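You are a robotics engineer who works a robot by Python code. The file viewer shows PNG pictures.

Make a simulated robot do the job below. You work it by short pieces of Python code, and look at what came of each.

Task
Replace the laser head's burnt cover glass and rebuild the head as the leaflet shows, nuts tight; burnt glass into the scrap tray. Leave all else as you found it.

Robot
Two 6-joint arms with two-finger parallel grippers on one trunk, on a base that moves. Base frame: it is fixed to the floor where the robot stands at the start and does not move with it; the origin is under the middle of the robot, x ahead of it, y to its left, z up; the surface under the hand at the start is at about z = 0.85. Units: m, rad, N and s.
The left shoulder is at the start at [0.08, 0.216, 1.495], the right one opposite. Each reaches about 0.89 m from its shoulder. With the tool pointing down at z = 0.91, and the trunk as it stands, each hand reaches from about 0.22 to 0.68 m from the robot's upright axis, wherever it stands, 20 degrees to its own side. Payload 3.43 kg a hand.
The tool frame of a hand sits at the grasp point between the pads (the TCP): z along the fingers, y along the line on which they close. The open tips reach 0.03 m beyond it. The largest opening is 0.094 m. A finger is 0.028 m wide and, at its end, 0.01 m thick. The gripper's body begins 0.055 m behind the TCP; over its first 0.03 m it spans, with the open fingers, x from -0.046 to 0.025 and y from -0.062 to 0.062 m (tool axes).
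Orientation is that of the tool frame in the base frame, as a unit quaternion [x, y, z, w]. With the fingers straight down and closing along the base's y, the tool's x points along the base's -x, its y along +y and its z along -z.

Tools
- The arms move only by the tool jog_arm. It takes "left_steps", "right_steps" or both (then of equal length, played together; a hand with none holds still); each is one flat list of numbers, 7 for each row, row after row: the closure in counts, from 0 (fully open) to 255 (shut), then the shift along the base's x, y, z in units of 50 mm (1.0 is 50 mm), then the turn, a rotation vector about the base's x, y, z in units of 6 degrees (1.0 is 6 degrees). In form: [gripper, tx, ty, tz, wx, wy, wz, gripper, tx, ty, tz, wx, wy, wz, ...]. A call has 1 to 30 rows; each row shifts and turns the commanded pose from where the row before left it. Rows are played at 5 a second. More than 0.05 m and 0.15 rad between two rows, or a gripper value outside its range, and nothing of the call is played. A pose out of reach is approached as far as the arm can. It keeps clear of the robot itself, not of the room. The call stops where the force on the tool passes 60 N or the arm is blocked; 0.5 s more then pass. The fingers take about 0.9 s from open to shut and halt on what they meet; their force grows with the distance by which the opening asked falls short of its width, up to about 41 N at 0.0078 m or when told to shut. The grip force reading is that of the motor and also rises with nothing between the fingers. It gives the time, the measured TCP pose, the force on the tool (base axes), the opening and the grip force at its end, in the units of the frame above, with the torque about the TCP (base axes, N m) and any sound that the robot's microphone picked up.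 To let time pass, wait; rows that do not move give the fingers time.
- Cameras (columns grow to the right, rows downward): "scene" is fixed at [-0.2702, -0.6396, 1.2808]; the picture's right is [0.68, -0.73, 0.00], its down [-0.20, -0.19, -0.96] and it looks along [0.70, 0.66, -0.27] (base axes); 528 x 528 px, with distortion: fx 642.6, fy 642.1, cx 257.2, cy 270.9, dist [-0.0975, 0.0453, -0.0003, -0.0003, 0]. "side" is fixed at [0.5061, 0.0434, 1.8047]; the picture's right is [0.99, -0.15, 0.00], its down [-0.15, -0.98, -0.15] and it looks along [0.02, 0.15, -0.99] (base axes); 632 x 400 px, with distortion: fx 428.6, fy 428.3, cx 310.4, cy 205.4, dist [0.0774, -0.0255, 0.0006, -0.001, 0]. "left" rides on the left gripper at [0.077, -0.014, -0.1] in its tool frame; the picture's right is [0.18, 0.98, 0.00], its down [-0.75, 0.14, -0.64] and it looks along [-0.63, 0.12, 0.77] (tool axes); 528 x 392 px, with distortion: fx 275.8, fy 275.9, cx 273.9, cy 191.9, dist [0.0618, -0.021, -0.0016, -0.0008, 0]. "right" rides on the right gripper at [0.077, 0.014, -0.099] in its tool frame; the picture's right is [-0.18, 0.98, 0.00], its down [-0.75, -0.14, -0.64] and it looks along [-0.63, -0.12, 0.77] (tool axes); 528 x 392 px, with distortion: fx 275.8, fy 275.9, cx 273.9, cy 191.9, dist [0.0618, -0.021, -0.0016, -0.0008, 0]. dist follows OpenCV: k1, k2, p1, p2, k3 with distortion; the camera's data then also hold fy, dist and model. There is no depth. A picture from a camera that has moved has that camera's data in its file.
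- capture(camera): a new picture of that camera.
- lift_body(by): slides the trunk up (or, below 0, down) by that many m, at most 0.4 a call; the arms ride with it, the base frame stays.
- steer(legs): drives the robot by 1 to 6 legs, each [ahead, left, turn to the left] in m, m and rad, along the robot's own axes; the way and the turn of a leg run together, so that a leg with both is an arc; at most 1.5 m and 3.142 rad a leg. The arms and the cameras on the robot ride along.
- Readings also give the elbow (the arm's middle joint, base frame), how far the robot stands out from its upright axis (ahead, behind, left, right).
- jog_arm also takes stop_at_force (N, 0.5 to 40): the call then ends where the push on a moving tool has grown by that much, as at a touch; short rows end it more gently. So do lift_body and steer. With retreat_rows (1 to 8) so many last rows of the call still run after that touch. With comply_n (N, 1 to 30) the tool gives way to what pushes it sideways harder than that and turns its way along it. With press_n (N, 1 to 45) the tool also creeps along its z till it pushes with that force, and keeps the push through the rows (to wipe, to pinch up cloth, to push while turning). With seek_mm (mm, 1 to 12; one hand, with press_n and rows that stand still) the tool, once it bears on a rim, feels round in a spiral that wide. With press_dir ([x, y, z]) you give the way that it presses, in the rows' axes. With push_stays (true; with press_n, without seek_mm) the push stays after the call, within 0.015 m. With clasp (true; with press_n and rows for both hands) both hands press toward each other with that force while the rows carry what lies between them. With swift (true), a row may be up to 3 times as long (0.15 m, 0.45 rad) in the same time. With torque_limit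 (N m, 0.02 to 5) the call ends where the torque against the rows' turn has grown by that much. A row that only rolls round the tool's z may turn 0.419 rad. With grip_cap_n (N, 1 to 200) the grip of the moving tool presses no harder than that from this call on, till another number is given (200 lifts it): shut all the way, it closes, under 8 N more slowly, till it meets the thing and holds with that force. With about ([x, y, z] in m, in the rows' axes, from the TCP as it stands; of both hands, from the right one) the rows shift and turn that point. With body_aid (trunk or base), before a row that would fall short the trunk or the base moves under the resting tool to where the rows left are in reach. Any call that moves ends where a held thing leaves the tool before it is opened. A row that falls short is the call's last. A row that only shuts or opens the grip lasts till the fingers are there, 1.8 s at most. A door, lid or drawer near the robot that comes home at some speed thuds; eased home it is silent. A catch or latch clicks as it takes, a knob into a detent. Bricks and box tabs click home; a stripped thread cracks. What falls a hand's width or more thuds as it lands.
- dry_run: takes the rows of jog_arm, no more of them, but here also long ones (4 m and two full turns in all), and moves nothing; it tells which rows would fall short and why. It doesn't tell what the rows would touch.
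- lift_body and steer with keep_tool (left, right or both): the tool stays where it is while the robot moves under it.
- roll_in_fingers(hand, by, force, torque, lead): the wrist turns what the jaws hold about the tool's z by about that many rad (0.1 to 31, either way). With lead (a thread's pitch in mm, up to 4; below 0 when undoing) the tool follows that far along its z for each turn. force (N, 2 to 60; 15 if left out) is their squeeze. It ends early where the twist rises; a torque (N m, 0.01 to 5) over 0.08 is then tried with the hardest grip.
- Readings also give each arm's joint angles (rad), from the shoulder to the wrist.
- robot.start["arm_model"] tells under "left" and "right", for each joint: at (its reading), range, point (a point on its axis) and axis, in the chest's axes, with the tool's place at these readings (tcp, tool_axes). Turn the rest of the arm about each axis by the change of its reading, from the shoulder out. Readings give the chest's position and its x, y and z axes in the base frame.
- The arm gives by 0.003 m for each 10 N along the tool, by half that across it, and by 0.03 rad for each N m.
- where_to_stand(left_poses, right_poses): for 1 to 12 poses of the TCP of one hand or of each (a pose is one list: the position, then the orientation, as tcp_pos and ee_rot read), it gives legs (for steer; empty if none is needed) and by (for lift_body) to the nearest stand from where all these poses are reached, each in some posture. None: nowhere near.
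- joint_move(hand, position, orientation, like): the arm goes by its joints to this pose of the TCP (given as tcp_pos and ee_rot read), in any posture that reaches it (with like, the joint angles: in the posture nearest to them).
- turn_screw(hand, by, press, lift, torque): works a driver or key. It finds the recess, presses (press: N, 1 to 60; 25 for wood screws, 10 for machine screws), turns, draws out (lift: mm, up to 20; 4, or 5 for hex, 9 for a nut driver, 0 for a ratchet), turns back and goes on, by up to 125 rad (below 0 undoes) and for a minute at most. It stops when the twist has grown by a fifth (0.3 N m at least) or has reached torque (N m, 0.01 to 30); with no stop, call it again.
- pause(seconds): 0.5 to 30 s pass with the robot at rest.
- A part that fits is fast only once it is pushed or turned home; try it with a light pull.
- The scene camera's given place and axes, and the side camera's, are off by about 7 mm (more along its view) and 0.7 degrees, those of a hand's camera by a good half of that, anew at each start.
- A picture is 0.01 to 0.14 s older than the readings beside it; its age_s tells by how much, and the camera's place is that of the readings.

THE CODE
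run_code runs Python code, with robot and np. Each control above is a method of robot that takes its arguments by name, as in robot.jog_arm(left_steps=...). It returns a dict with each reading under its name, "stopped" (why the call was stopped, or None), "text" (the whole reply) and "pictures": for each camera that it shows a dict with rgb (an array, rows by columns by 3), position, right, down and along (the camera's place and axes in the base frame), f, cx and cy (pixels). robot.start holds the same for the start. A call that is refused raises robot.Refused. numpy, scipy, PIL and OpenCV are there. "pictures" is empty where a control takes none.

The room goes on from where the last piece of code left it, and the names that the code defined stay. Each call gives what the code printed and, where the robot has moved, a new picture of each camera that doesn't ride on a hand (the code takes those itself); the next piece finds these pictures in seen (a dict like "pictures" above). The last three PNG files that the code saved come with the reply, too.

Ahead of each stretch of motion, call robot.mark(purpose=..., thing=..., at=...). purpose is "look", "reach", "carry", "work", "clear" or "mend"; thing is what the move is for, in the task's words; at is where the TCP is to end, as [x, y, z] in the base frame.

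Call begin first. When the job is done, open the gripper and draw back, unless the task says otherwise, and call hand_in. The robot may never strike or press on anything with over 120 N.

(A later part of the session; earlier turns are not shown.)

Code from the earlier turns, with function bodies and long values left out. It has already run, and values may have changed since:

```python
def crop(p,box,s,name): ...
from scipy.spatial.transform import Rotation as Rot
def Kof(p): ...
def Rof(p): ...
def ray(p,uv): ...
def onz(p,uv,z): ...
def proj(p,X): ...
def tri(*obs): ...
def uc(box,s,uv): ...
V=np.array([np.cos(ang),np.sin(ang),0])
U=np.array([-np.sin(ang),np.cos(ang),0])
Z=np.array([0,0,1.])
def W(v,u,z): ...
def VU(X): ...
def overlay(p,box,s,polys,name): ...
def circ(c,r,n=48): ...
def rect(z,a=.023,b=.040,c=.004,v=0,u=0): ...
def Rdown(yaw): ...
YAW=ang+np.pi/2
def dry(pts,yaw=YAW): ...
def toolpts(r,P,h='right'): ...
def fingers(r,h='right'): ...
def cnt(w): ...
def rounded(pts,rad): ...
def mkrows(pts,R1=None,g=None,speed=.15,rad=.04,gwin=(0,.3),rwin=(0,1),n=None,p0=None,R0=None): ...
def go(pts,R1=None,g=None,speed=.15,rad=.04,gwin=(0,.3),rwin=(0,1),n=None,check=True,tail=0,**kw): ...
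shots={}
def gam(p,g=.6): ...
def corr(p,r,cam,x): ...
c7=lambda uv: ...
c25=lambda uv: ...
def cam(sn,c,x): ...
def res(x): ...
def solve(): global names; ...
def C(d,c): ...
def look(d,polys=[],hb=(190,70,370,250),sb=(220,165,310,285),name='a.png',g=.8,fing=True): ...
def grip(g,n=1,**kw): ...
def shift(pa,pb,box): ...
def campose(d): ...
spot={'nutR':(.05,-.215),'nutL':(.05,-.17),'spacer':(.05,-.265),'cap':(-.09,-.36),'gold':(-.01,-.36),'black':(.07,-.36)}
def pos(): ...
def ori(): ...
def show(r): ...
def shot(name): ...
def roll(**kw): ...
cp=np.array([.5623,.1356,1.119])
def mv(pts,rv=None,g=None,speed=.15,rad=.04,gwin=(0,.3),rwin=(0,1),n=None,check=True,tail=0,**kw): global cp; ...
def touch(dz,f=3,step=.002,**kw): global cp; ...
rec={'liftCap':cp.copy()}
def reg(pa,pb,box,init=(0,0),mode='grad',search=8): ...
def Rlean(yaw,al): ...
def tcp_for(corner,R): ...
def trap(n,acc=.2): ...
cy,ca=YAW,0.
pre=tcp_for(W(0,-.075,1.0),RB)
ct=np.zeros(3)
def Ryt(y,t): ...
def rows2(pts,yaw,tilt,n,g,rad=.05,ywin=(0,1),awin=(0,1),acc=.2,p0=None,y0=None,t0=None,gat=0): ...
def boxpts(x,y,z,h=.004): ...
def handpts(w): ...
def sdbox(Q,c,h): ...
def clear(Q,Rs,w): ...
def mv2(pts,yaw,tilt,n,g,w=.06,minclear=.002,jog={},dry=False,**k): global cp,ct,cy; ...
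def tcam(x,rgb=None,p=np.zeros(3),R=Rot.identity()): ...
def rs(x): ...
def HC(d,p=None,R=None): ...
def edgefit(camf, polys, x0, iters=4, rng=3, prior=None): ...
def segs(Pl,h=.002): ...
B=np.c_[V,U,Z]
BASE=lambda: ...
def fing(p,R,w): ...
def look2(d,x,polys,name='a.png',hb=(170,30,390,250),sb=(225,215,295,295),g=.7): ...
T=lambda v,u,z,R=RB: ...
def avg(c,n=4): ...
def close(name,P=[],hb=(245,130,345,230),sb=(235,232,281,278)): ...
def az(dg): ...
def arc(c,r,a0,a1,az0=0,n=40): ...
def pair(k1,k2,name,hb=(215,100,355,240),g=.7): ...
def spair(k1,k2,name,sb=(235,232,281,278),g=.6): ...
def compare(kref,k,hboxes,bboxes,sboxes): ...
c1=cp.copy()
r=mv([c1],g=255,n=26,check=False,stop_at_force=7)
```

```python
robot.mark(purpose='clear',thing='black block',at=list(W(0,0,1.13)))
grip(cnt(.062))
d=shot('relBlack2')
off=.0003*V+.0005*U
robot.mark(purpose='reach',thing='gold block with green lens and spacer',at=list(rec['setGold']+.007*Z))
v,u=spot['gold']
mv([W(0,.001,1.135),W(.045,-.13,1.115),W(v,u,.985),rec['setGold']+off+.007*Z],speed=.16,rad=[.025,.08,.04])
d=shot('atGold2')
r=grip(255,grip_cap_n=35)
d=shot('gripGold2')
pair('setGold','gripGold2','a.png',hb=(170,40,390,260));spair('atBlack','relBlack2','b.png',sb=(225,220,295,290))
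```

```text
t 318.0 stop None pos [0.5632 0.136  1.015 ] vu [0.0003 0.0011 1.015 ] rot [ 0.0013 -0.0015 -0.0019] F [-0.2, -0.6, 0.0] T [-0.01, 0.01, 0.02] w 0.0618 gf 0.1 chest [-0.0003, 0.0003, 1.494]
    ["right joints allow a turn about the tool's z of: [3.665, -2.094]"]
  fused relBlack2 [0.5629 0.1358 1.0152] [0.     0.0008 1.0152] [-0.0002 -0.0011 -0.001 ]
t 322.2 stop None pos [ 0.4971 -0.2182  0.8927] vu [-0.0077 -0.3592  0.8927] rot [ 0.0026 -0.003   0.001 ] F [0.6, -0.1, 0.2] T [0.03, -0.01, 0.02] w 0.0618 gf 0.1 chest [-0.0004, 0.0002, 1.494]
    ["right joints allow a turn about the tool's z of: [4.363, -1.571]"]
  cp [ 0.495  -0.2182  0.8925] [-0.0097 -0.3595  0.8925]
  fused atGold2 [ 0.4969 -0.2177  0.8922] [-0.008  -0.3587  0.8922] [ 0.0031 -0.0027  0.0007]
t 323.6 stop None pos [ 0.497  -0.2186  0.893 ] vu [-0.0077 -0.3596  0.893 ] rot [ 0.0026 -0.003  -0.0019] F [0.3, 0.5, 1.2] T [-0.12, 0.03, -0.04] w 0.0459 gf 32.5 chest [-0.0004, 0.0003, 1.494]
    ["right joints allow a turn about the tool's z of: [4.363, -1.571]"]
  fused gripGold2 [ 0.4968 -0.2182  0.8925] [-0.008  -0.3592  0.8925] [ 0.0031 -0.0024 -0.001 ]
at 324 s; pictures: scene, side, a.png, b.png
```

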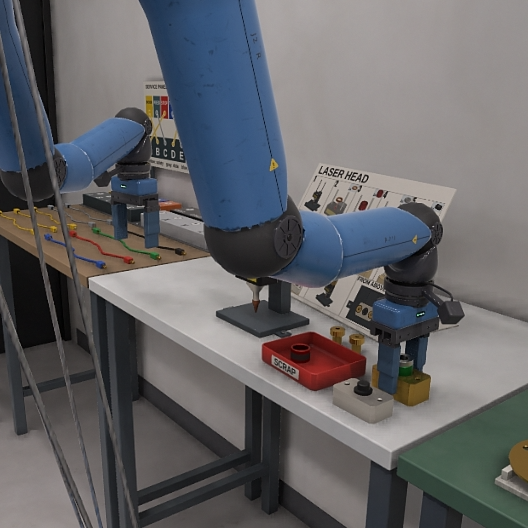

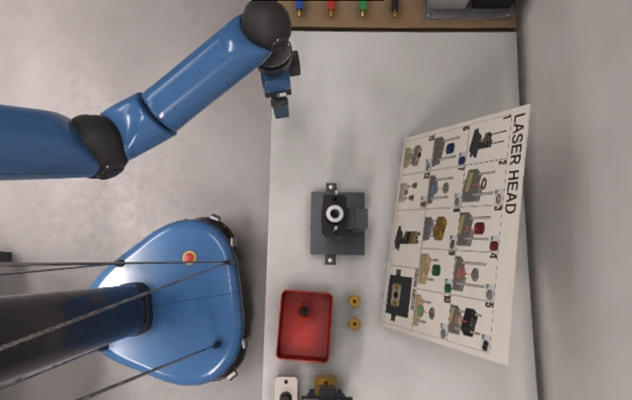

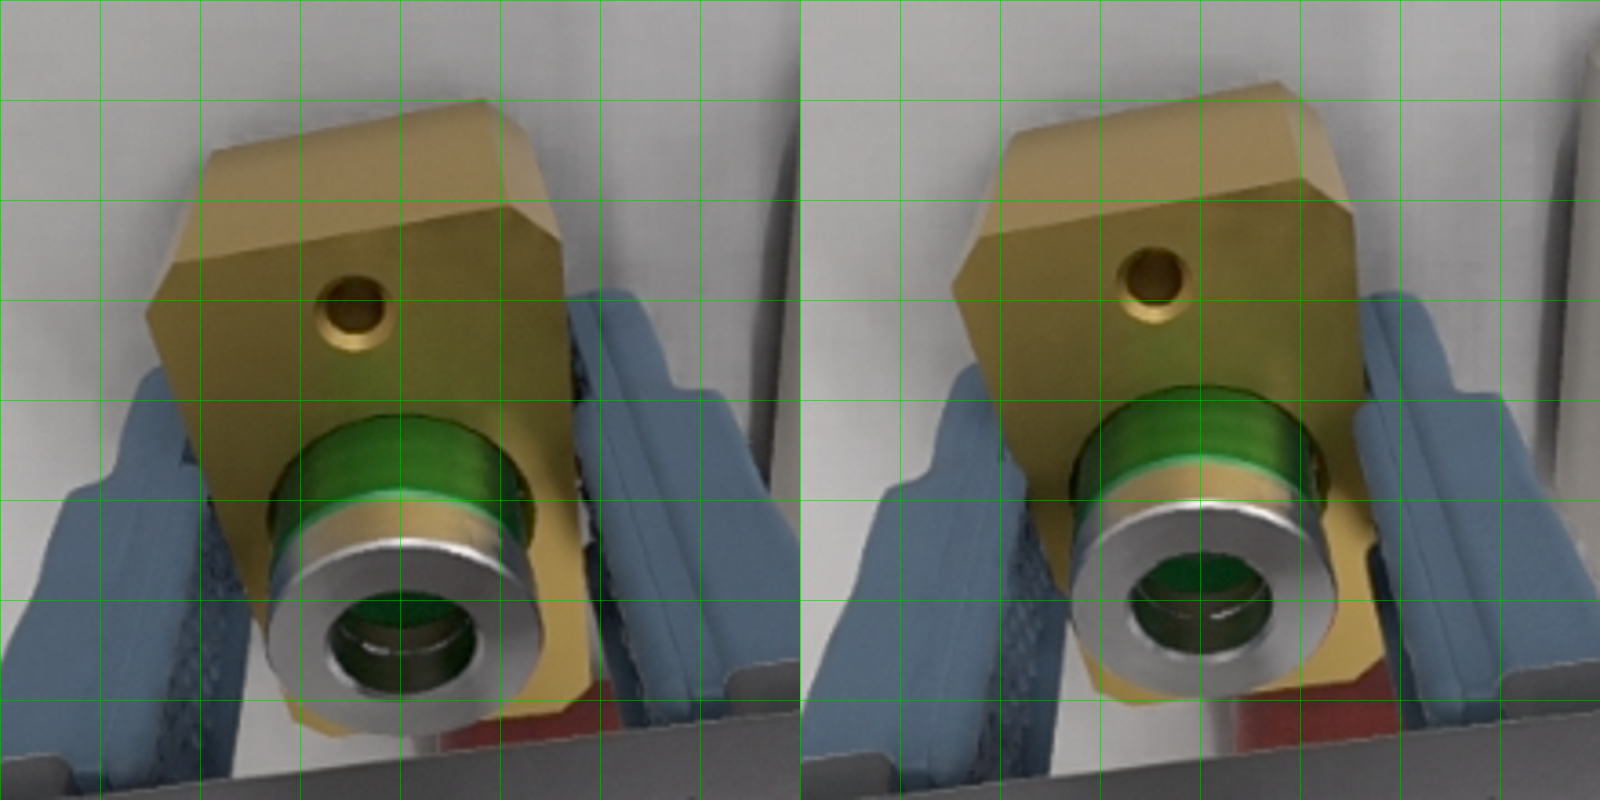

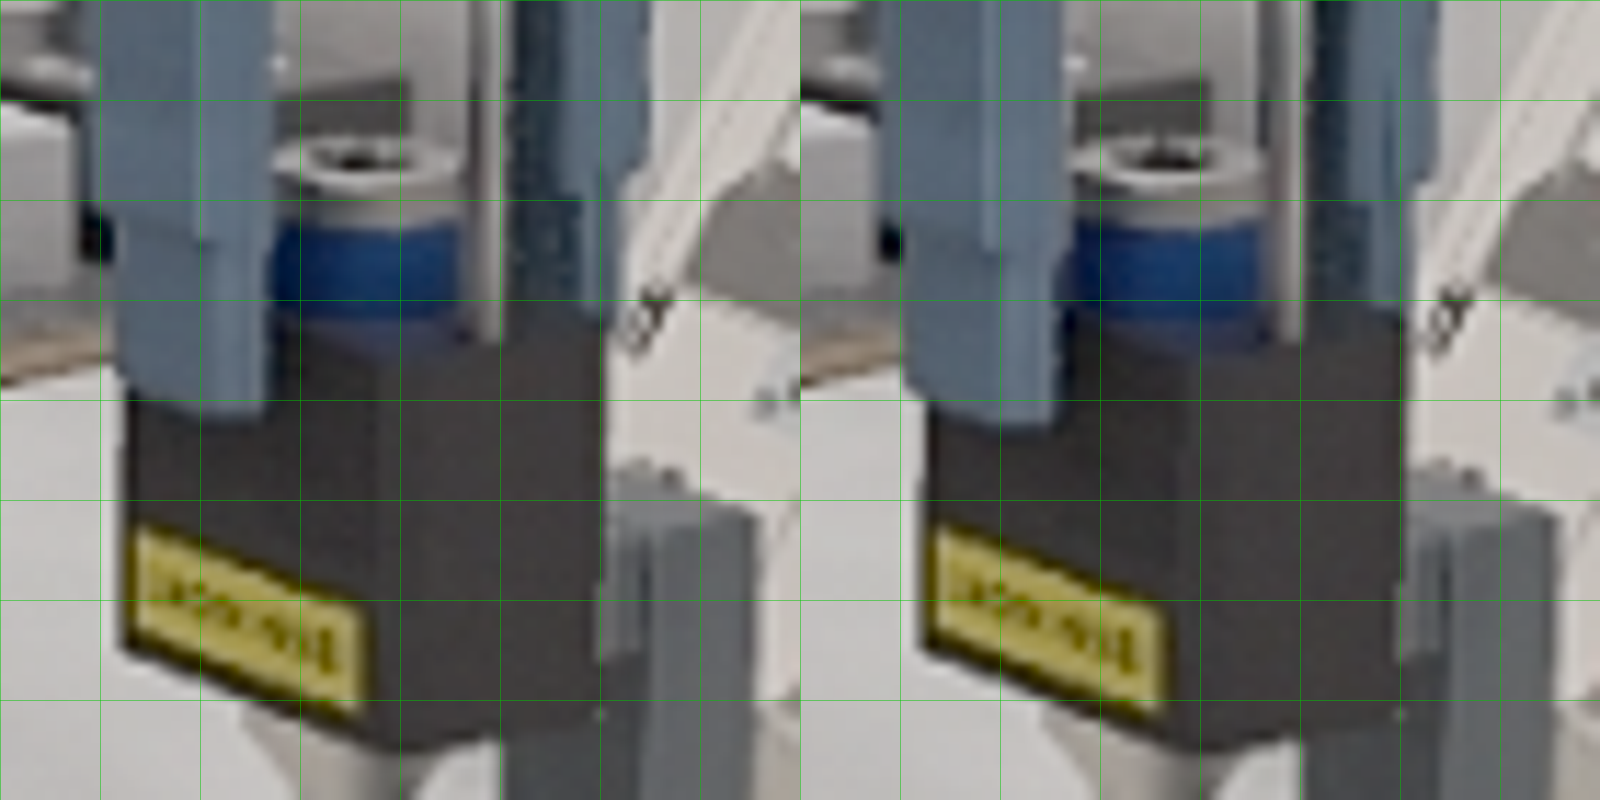

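```python
robot.mark(purpose='carry',thing='gold block with green lens and spacer',at=list(W(0,0,1.043)))
mv([cp+.09*Z,W(.055,-.14,1.12),W(.015,-.03,1.142),W(-.0002,.0007,1.142),W(-.0002,.0007,1.128)],g=255,speed=.10,rad=[.045,.08,.02,.008])
d=shot('preGold')
compare('liftGold','preGold',[],[],[(265,178,284,205),(233,190,252,202)])
def heldfit(k,p,ztop,zback):
    d=shots[k]
    xb,e,n=edgefit(lambda x:HC(d,p+B@np.r_[x[:2],0],Rdown(YAW)),lambda x:segs(rect(zback,.023,.04,.005)[[0,1,2,3]])+[np.linspace(W(s*.023,-.034,zback),W(s*.023,-.015,zback),10) for s in(1,-1)],[.001,-.001])
    c=HC(d,p+B@np.r_[xb,0],Rdown(YAW))
    def poly(x):
        P=rect(x[2],.023,.04,.005); P=W(x[0],x[1],0)+Rot.from_rotvec([0,0,x[3]]).apply(P-W(0,0,0)); return segs(P)
    xh,e2,n2=edgefit(lambda x:c,poly,[0,0,ztop,0])
    print(k,'back',xb,round(e,2),n,'held v,u,z,yaw',xh,round(e2,2),n2)
heldfit('liftGold',rec['liftGold'],1.1175,.9975);heldfit('preGold',cp,1.1175,.9975)
```

```text
t 329.1 stop None pos [0.563  0.1343 1.1253] vu [ 0.0004 -0.0006  1.1253] rot [ 0.0026 -0.003  -0.0019] F [0.0, -0.1, -3.5] T [-0.03, 0.03, -0.01] w 0.0459 gf 32.2 chest [0.0003, 0.001, 1.493]
    ["right joints allow a turn about the tool's z of: [3.665, -2.094]"]
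  cp [0.5626 0.1357 1.128 ] [-0.0002  0.0007  1.128 ]
  fused preGold [0.5626 0.1346 1.126 ] [-0.0001 -0.0005  1.126 ] [ 0.0032 -0.0028 -0.0005]
held []
back []
scene [array([0.   , 0.875, 0.94 ]), array([0.125, 0.75 , 0.8  ])]
Traceback (most recent call last):
  File "code56", line 14, in <module>
    heldfit('liftGold',rec['liftGold'],1.1175,.9975);heldfit('preGold',cp,1.1175,.9975)
    ~~~~~~~^^^^^^^^^^^^^^^^^^^^^^^^^^^^^^^^^^^^^^^^^
  File "code56", line 12, in heldfit
    xh,e2,n2=edgefit(lambda x:c,poly,[0,0,ztop,0])
             ~~~~~~~^^^^^^^^^^^^^^^^^^^^^^^^^^^^^^
  File "code33", line 34, in edgefit
    s=least_squares(f,x,x_scale=.001,loss='cauchy',f_scale=.3); x=s.x
  File "code33", line 32, in f
    e=((proj(camf(y),np.concatenate(polys(y)))-T)*N).sum(1)*Wt
        ~~~~~~~~~~~~~~~~~~~~~~~~~~~~~~~~~~~~~~^~
ValueError: operands could not be broadcast together with shapes (104,2) (102,2)
at 329 s; pictures: scene, side, a.png, b.png
```

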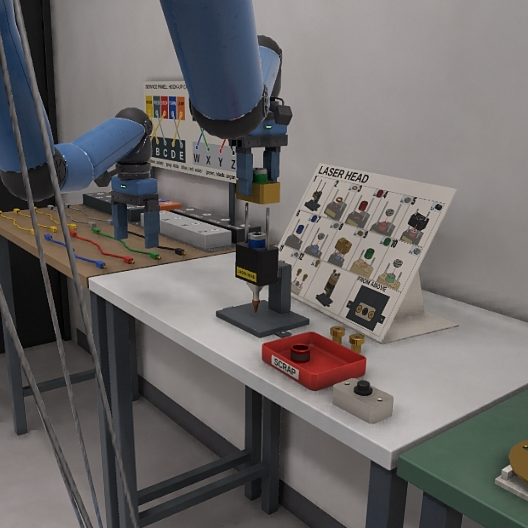

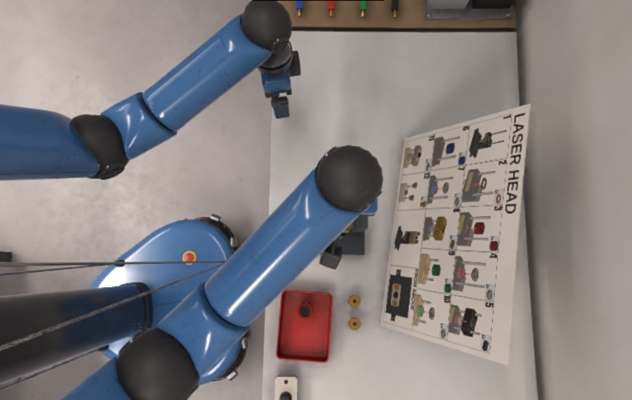

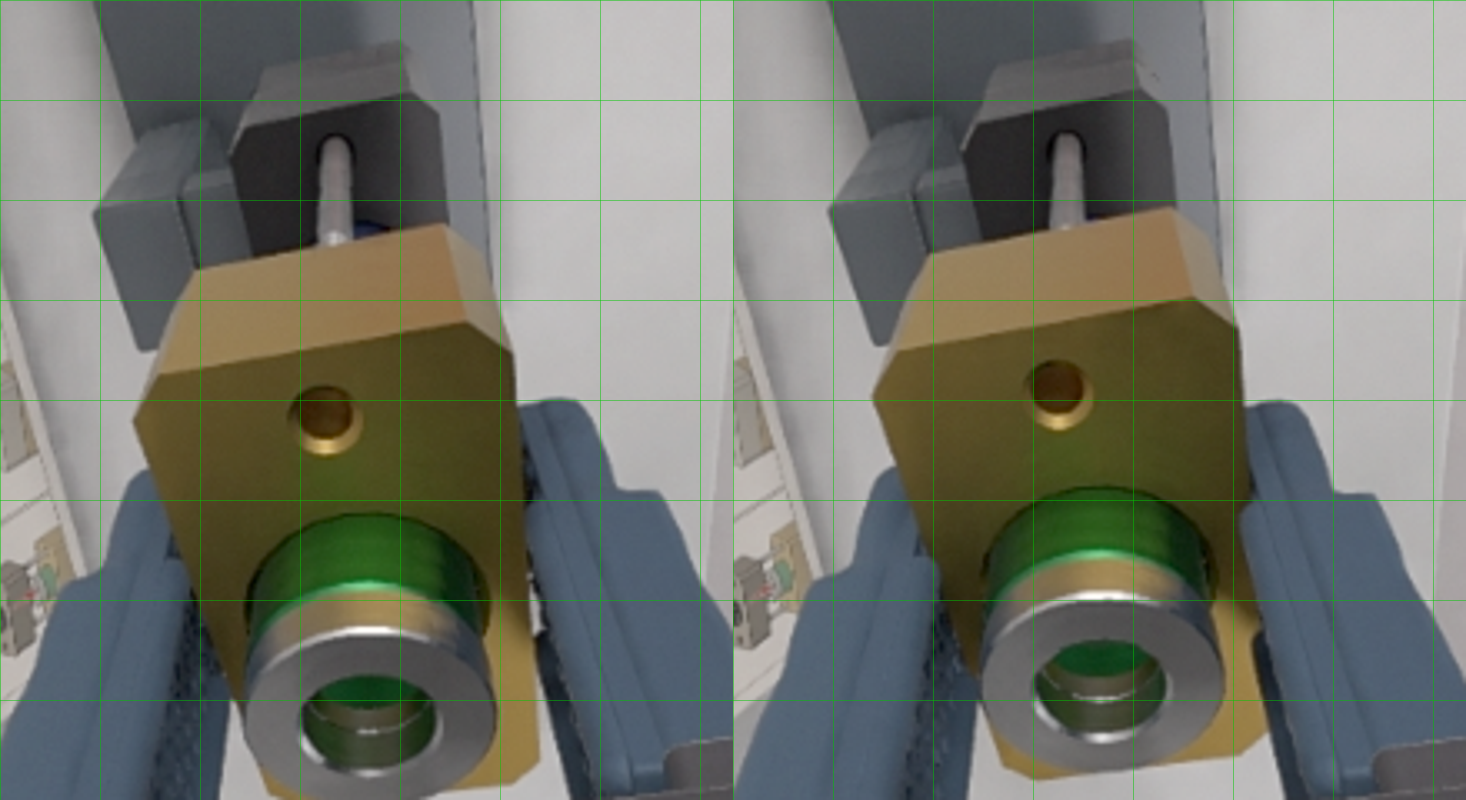

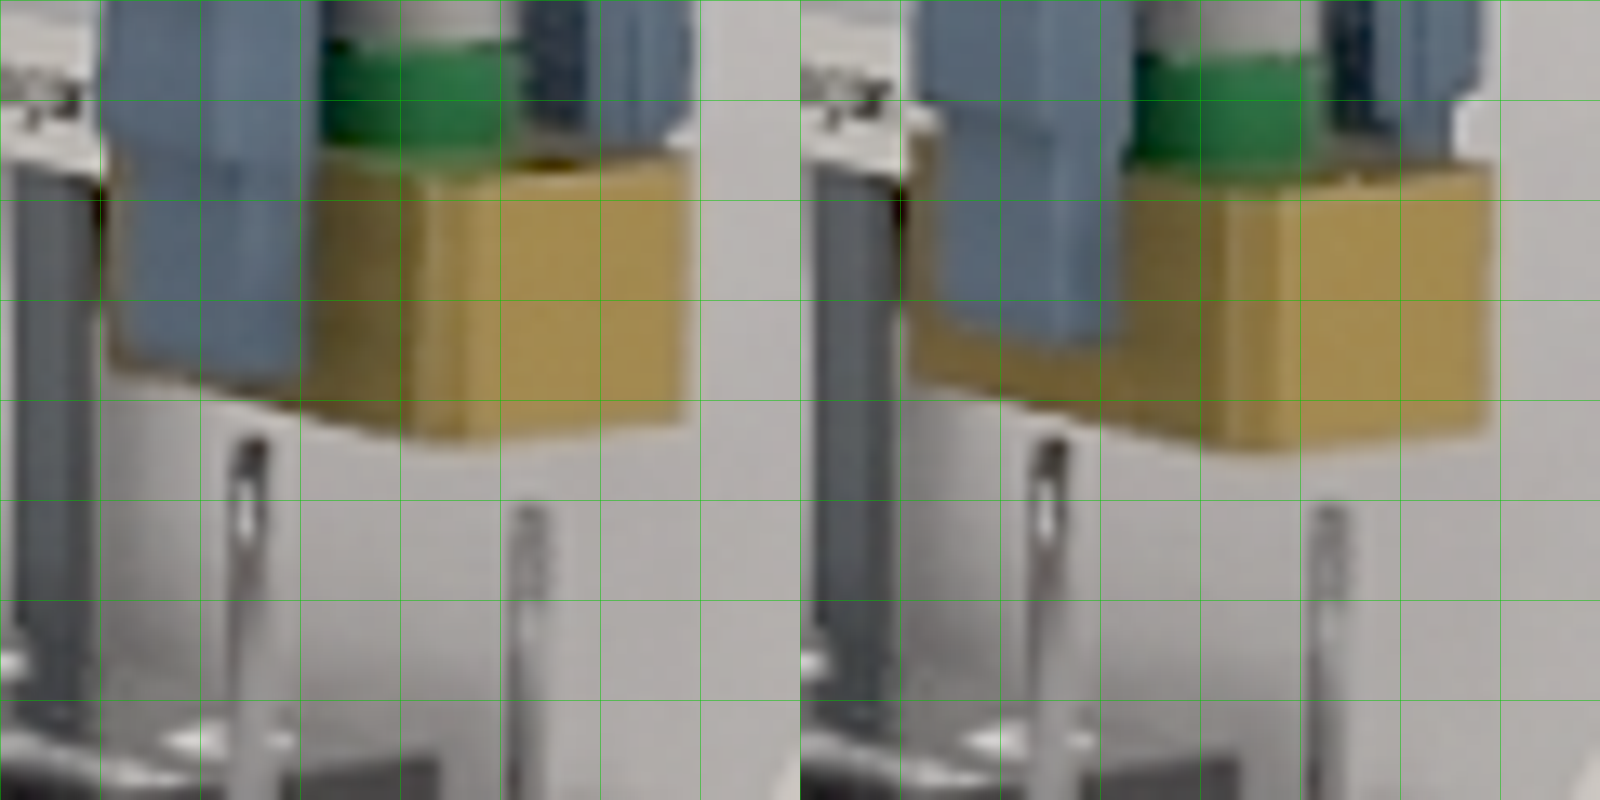

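```python
def segs(Pl,h=.002): return [np.linspace(a,b,max(4,int(np.linalg.norm(b-a)/h+.3)))[1:-1] for a,b in zip(Pl[:-1],Pl[1:])]
heldfit('liftGold',rec['liftGold'],1.1175,.9975);heldfit('preGold',cp-.0017*Z,1.1158,.9975)
```

```text
liftGold back [ 0.0006 -0.0004] 0.1 40 held v,u,z,yaw [ 0.0006  0.0009  1.1176 -0.0033] 0.11 94
preGold back [ 0.0002 -0.0014] 0.1 39 held v,u,z,yaw [ 0.0001  0.0002  1.1168 -0.0026] 0.1 87
at 329 s; pictures: none, as the robot has not moved
```

```python
c1=cp+.0002*U;c1[2]=1.039
r=mv([c1],g=255,n=20,check=False,stop_at_force=8)
d=shot('inGold')
pair('gripGold','inGold','a.png',hb=(170,30,390,270));spair('gripGold','inGold','b.png',sb=(225,200,295,270))
```

```text
t 333.7 stop None pos [0.564  0.1345 1.0418] vu [ 0.0014 -0.0003  1.0418] rot [ 0.0026 -0.003  -0.0019] F [-2.2, -0.9, 4.2] T [0.32, -0.15, -0.02] w 0.0459 gf 31.9 chest [-0.0005, -0.0001, 1.4952]
    ["right joints allow a turn about the tool's z of: [3.665, -2.094]"]
  cp [0.5626 0.1359 1.039 ] [-0.0002  0.0009  1.039 ]
  fused inGold [0.5633 0.1351 1.0414] [0.0005 0.0002 1.0414] [ 0.0028 -0.0026 -0.0013]
at 334 s; pictures: scene, side, a.png, b.png
```

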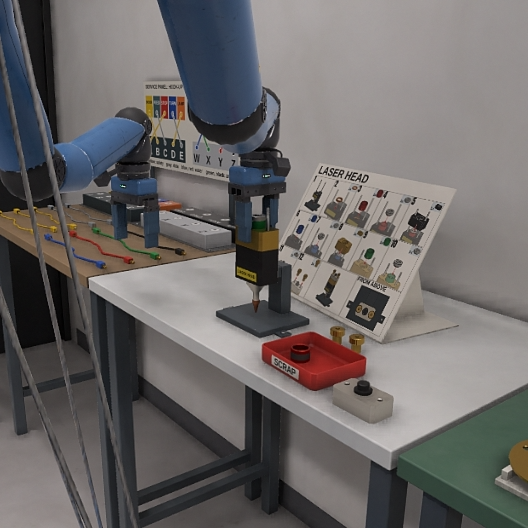

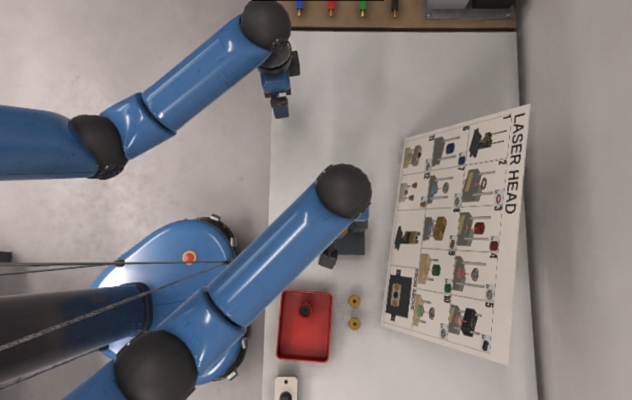

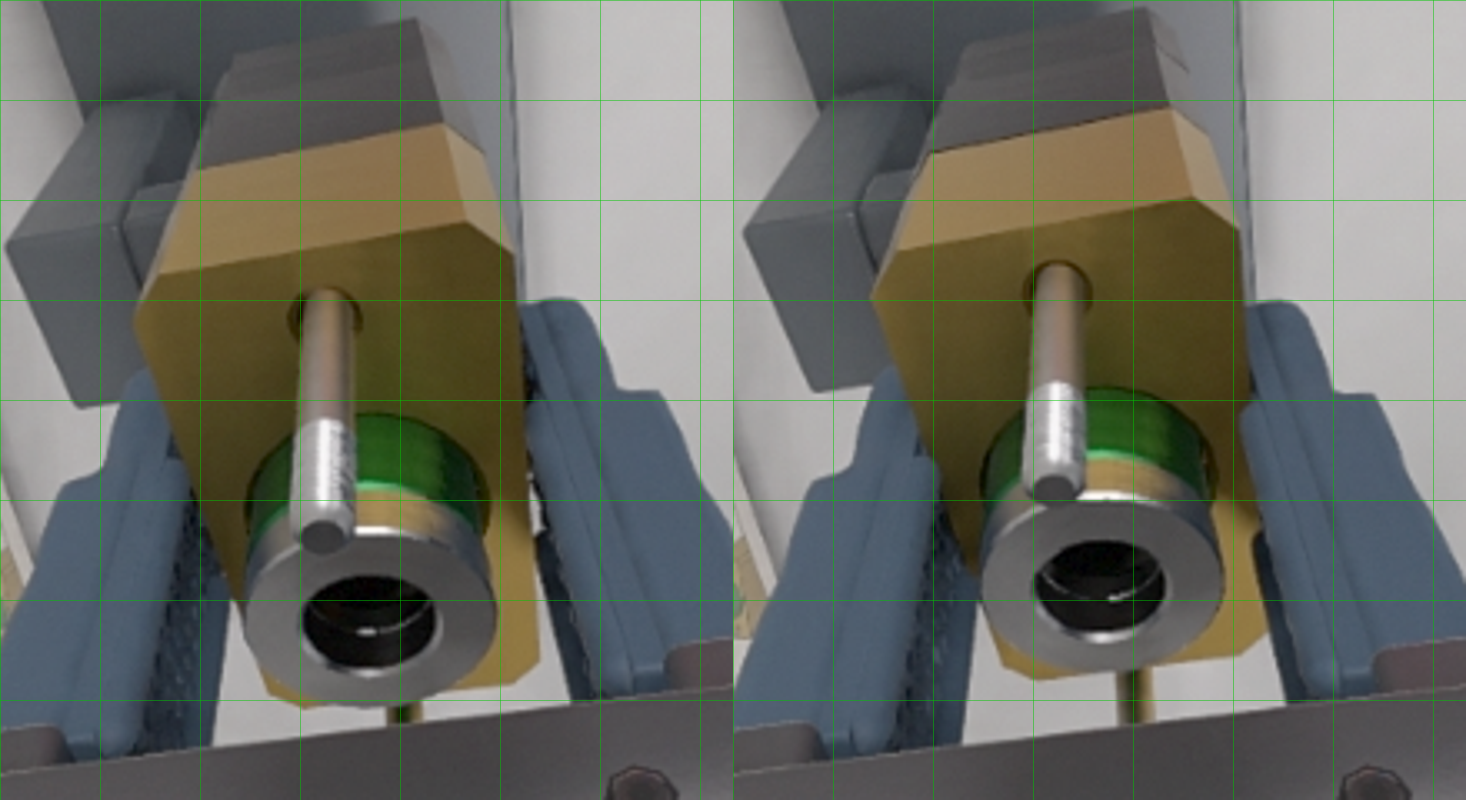

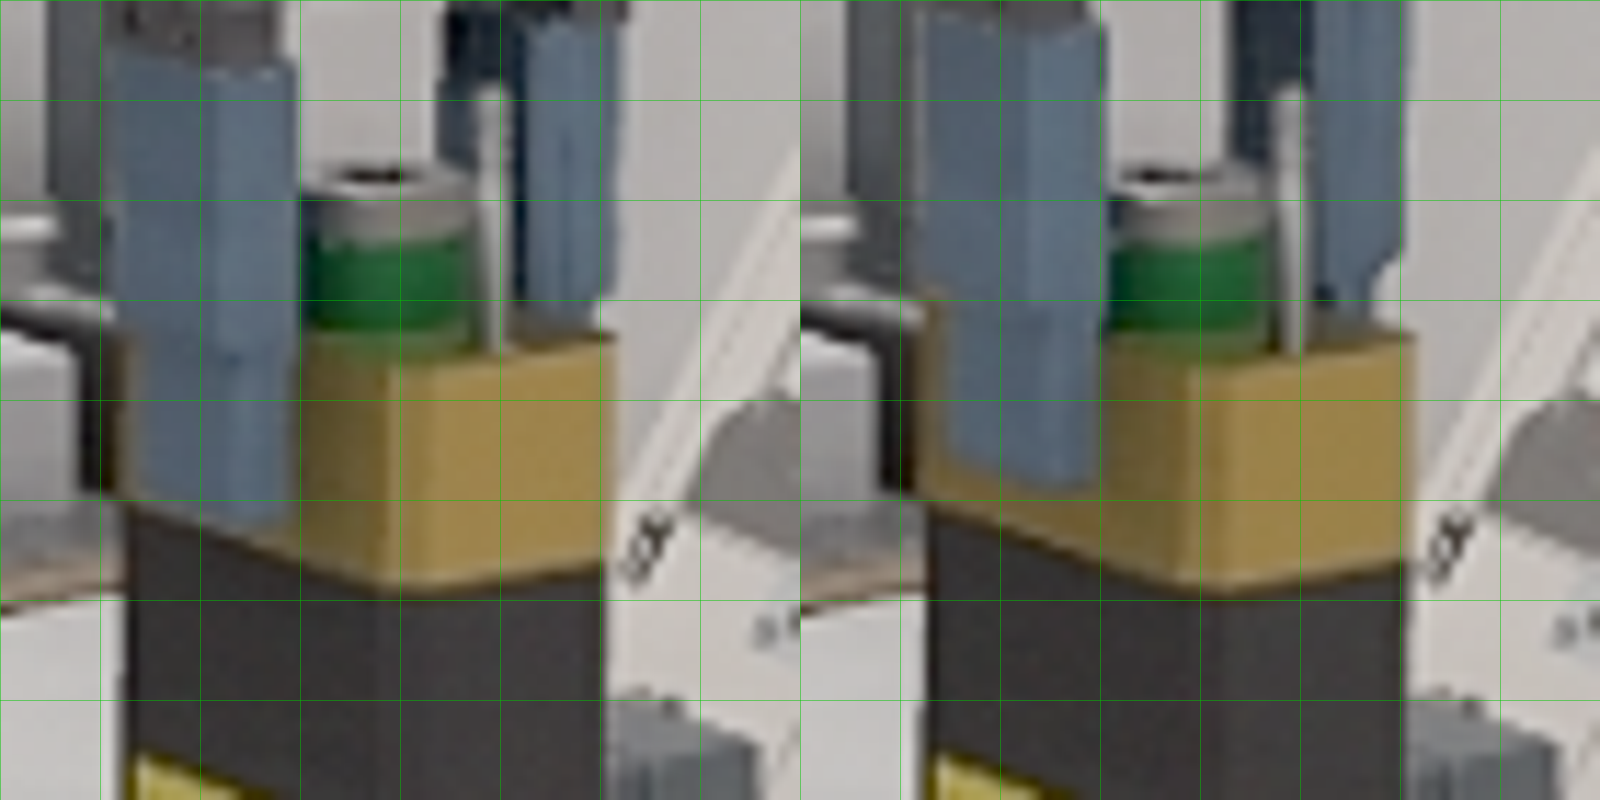

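```python
robot.mark(purpose='clear',thing='gold block',at=list(W(0,0,1.13)))
grip(cnt(.062))
d=shot('relGold2')
robot.mark(purpose='reach',thing='silver cap of the laser head',at=list(rec['setCap']))
v,u=spot['cap']
mv([W(0,.001,1.135),W(.04,-.13,1.115),W(v,u,.965),rec['setCap']+off+.001*Z],speed=.16,rad=[.025,.08,.04])
d=shot('atCap2')
r=grip(255,grip_cap_n=35)
d=shot('gripCap2');assert .044<r['right_width']<.048
robot.mark(purpose='carry',thing='silver cap of the laser head',at=list(W(0,0,1.07)))
mv([cp+.075*Z,W(.045,-.14,1.115),W(.015,-.03,1.134),W(-.0002,.0009,1.134),W(-.0002,.0009,1.1205)],g=255,speed=.12,rad=[.04,.08,.02,.008])
d=shot('preCap')
compare('liftCap','preCap',[],[],[(265,178,284,205),(233,190,252,202)])
heldfit('liftCap',rec['liftCap'],1.109,1.0325);heldfit('preCap',cp-.001*Z,1.109,1.0325)
```

```text
t 335.6 stop None pos [0.5642 0.1342 1.0423] vu [ 0.0016 -0.0005  1.0423] rot [ 0.0026 -0.003  -0.0019] F [0.1, -0.1, -0.9] T [0.0, 0.02, 0.01] w 0.0617 gf 0.1 chest [-0.0004, 0.0007, 1.494]
    ["right joints allow a turn about the tool's z of: [3.665, -2.094]"]
  fused relGold2 [0.564  0.1347 1.0419] [ 0.0013 -0.      1.0419] [ 0.0027 -0.0024 -0.0008]
t 339.9 stop None pos [ 0.4177 -0.2058  0.8856] vu [-0.088  -0.3598  0.8856] rot [ 0.0026 -0.003  -0.0019] F [-0.3, 1.1, -0.6] T [-0.01, 0.01, -0.03] w 0.0617 gf 0.0 chest [-0.0003, 0.0006, 1.494]
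    ["right joints allow a turn about the tool's z of: [4.363, -1.571]"]
  cp [ 0.4161 -0.2053  0.8858] [-0.0897 -0.3595  0.8858]
  fused atCap2 [ 0.4165 -0.2058  0.885 ] [-0.0892 -0.36    0.885 ] [ 0.0027 -0.0017 -0.0006]
t 340.8 stop None pos [ 0.4162 -0.2056  0.8851] vu [-0.0895 -0.3598  0.8851] rot [ 0.0028 -0.0002 -0.0019] F [-0.2, 0.5, 1.4] T [-0.02, -0.05, -0.02] w 0.0459 gf 31.7 chest [-0.0008, 0.0006, 1.4941]
    ["right joints allow a turn about the tool's z of: [4.363, -1.571]"]
  fused gripCap2 [ 0.4153 -0.206   0.8847] [-0.0904 -0.3603  0.8847] [ 0.002   0.0001 -0.0011]
t 345.5 stop None pos [0.5641 0.1352 1.1187] vu [0.0013 0.0004 1.1187] rot [ 0.0028 -0.0002 -0.0019] F [0.2, -0.9, -2.6] T [-0.03, -0.01, 0.0] w 0.0459 gf 31.8 chest [0.0, 0.0006, 1.494]
    ["right joints allow a turn about the tool's z of: [3.665, -2.094]"]
  cp [0.5626 0.1359 1.1205] [-0.0002  0.0009  1.1205]
  fused preCap [0.5634 0.1355 1.1188] [0.0006 0.0006 1.1188] [ 0.0031 -0.0004 -0.0013]
held []
back []
scene [array([ 0.5  , -0.375,  0.97 ]), array([ 0.25 , -0.375,  0.95 ])]
liftCap back [ 0.0002 -0.0012] 0.15 29 held v,u,z,yaw [-0.0002 -0.0004  1.1092 -0.0027] 0.1 86
preCap back [ 0.0001 -0.001 ] 0.1 31 held v,u,z,yaw [ 0.0001  0.001   1.1094 -0.0031] 0.1 85
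at 346 s; pictures: scene, side, a.png, b.png
```

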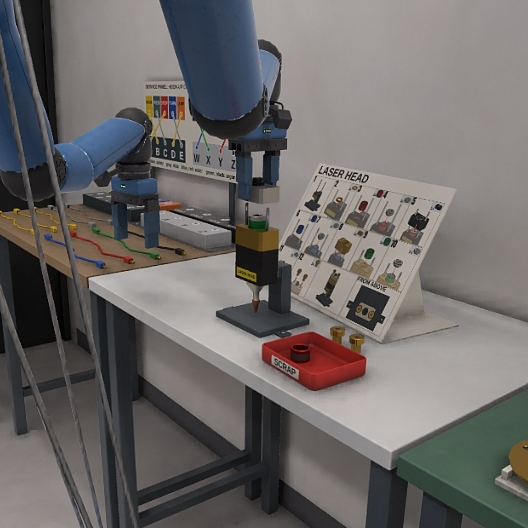

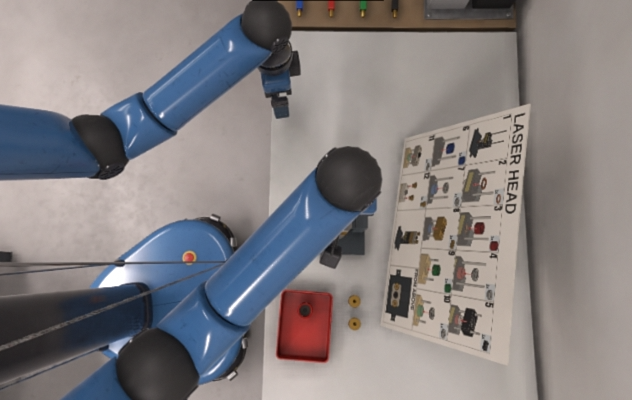

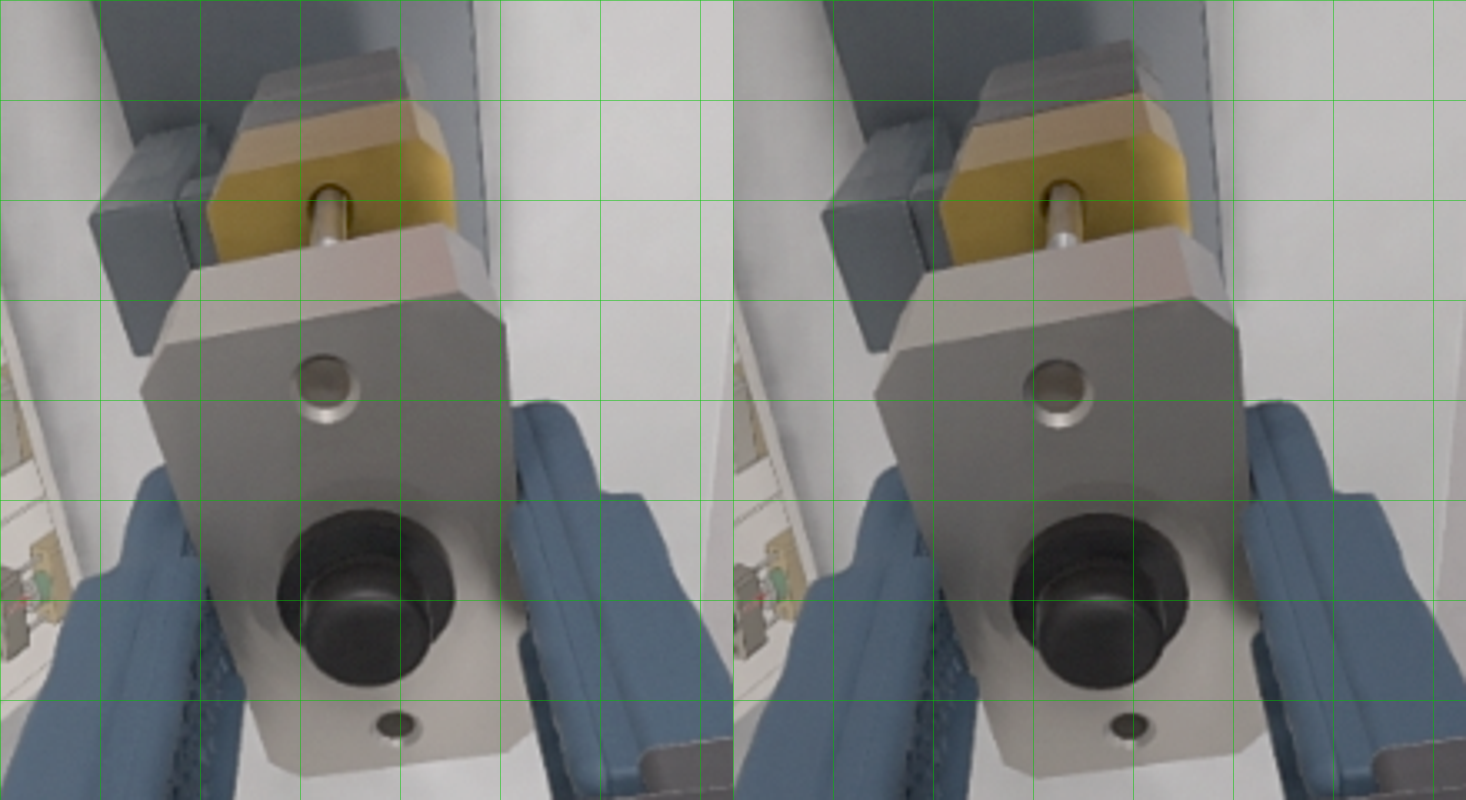

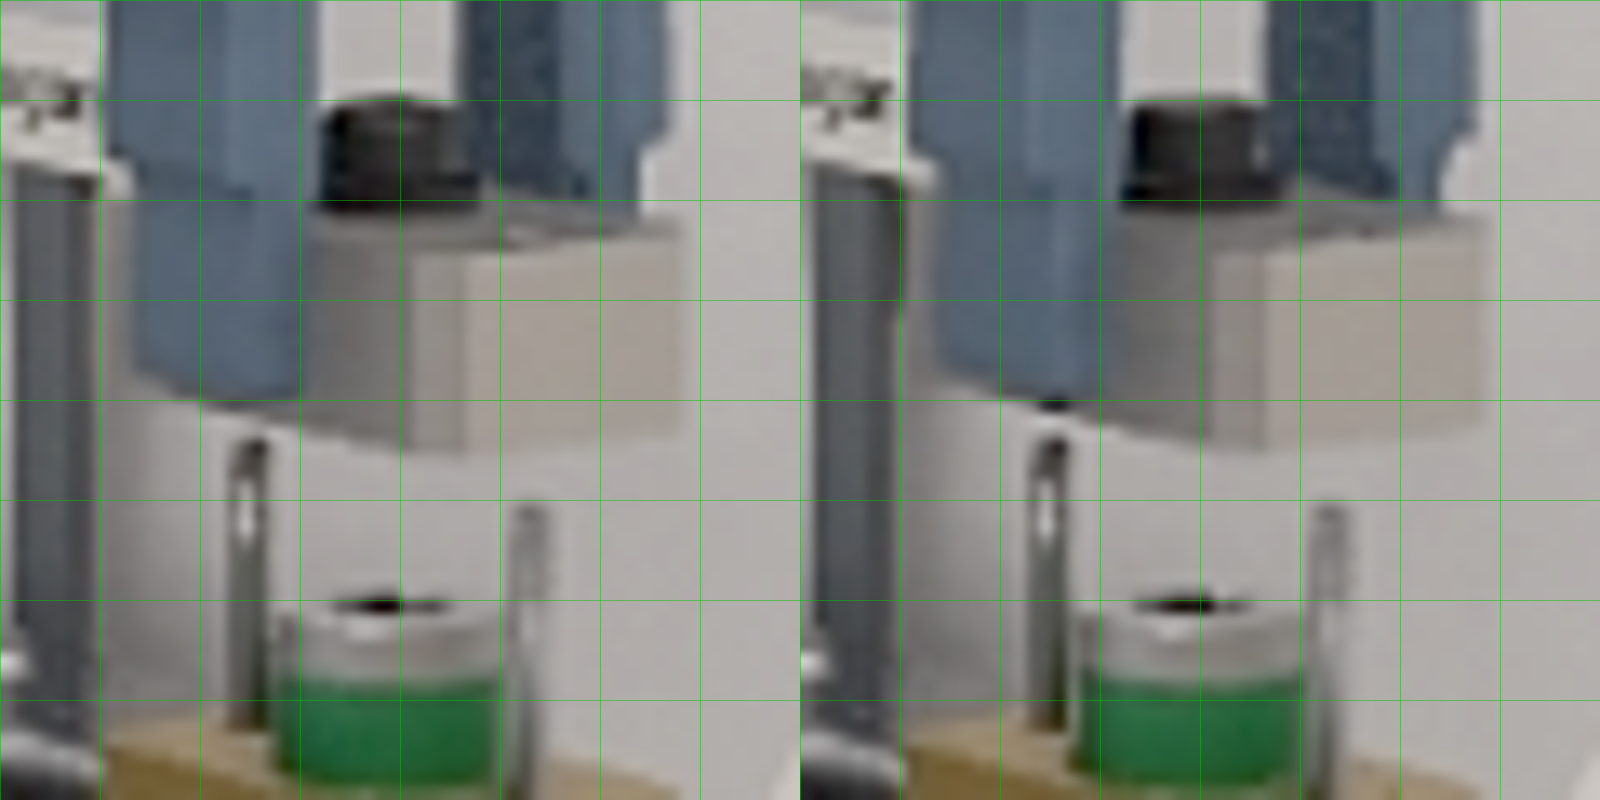

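```python
c1=cp-.0003*U;c1[2]=1.0665
r=mv([c1],g=255,n=14,check=False,stop_at_force=8)
d=shot('inCap')
pair('gripCap','inCap','a.png',hb=(170,30,390,270));spair('gripCap','inCap','b.png',sb=(225,190,295,260))
```

```text
t 348.6 stop None pos [0.5621 0.1356 1.0688] vu [-0.0007  0.0005  1.0688] rot [ 0.0028 -0.0002 -0.0019] F [-0.8, 0.1, 4.8] T [-0.21, 0.08, -0.04] w 0.0459 gf 32.2 chest [-0.0005, -0.0006, 1.4947]
    ["right joints allow a turn about the tool's z of: [3.665, -2.094]"]
  cp [0.5626 0.1356 1.0665] [-0.0002  0.0006  1.0665]
  fused inCap [0.5622 0.1351 1.0686] [-0.0005 -0.      1.0686] [ 0.0031 -0.0007 -0.001 ]
at 349 s; pictures: scene, side, a.png, b.png
```

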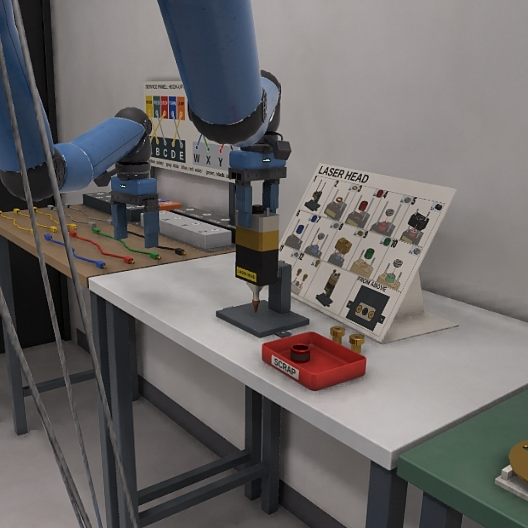

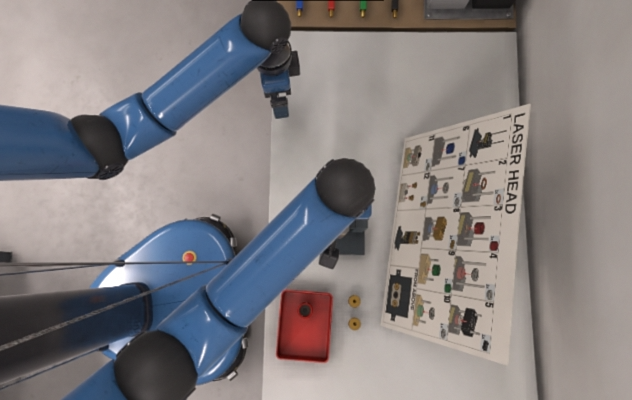

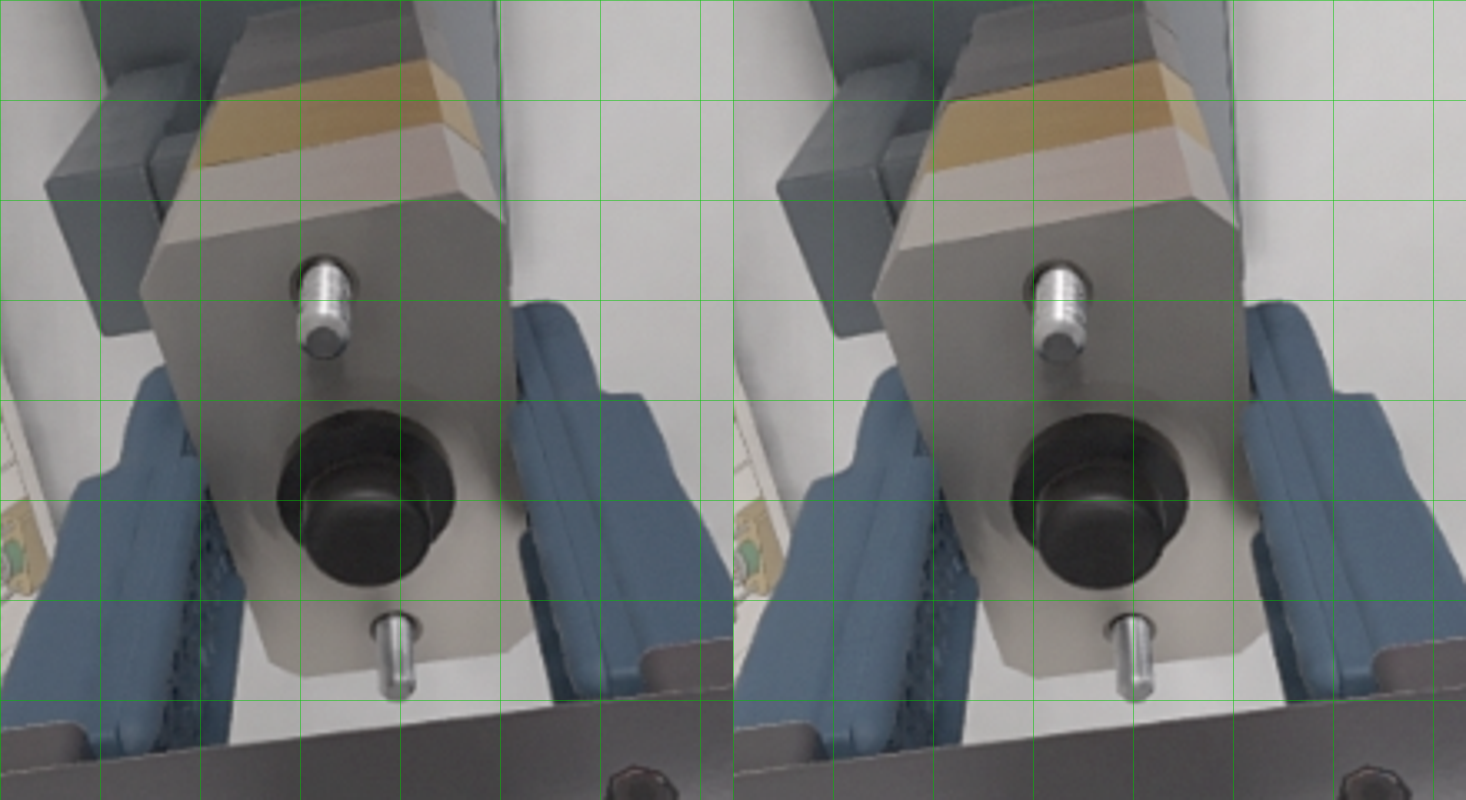

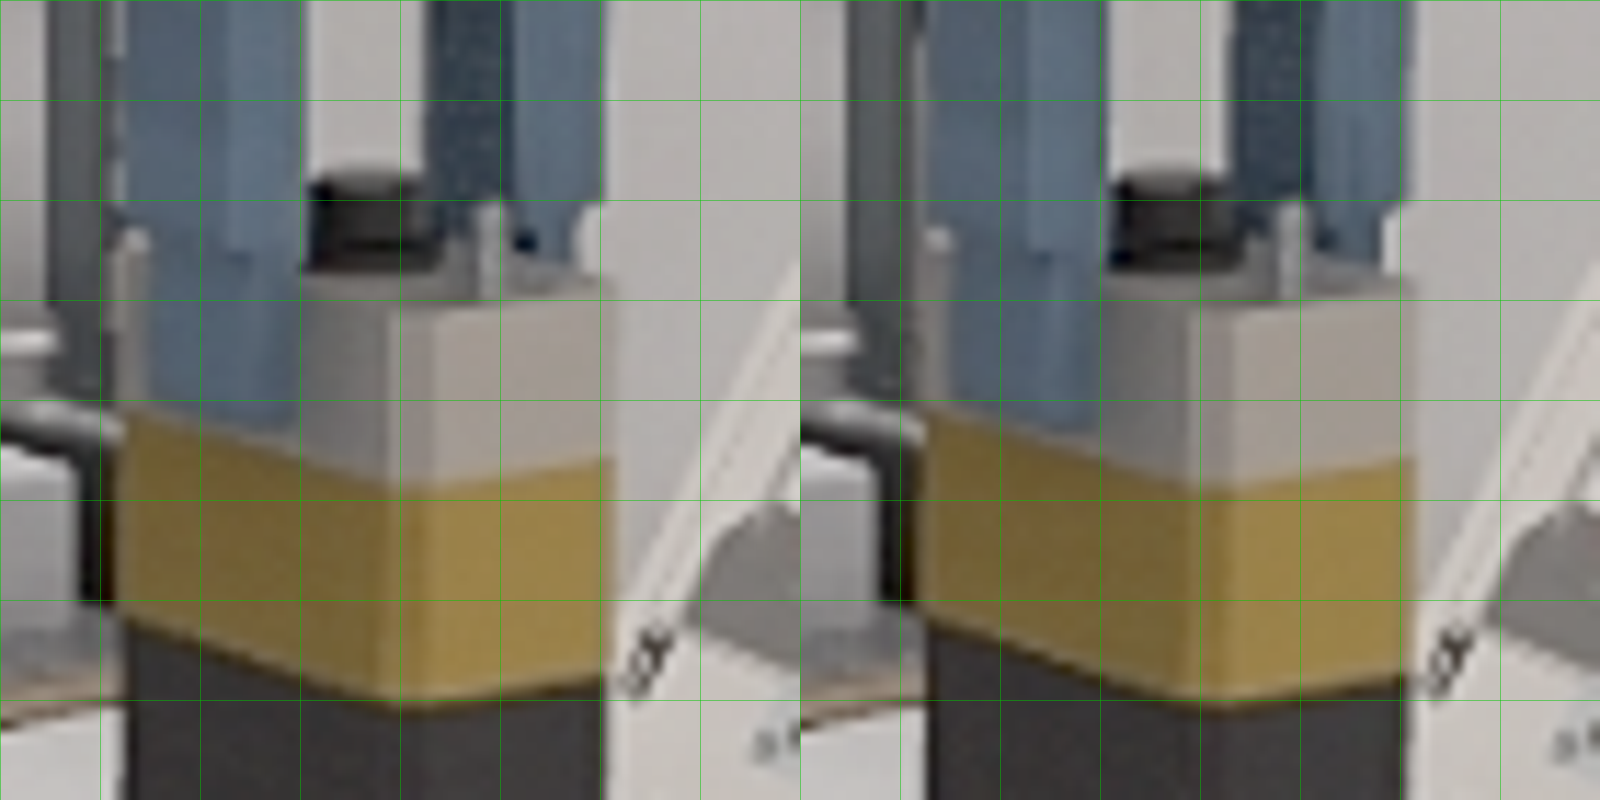

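```python
robot.mark(purpose='clear',thing='silver cap',at=list(W(0,0,1.13)))
grip(cnt(.060))
d=shot('relCap2')
pL=np.array([.5843,-.0394,.8962])
robot.mark(purpose='reach',thing='left nut',at=list(pL))
mv([W(0,.001,1.132),W(.055,-.11,1.125),pL+.1*Z,pL],g=cnt(.040),gwin=(.4,1),speed=.14,rad=[.022,.07,.05])
d=shot('atL3')
pair('relL','atL3','a.png',hb=(215,100,345,230))
```

```text
t 350.1 stop None pos [0.5635 0.1366 1.0686] vu [0.0005 0.0017 1.0686] rot [ 0.0028 -0.0002 -0.0019] F [0.2, 0.5, 0.5] T [0.0, -0.03, 0.01] w 0.0599 gf 0.0 chest [0.0005, -0.0006, 1.4941]
    ["right joints allow a turn about the tool's z of: [3.665, -2.094]"]
  fused relCap2 [0.5634 0.1354 1.0683] [0.0007 0.0005 1.0683] [ 0.0029 -0.0009 -0.0015]
t 353.5 stop None pos [ 0.5844 -0.0405  0.8964] vu [ 0.0498 -0.1697  0.8964] rot [ 0.0011 -0.0043 -0.0006] F [0.2, -0.6, -0.2] T [0.02, -0.03, 0.01] w 0.0399 gf 0.0 chest [0.0003, -0.0008, 1.494]
    ["right joints allow a turn about the tool's z of: [4.014, -1.92]"]
  cp [ 0.5843 -0.0394  0.8962] [ 0.0495 -0.1686  0.8962]
  fused atL3 [ 0.5847 -0.0402  0.8961] [ 0.05   -0.1694  0.8961] [ 0.0022 -0.0045 -0.0011]
at 353 s; pictures: scene, side, a.png
```

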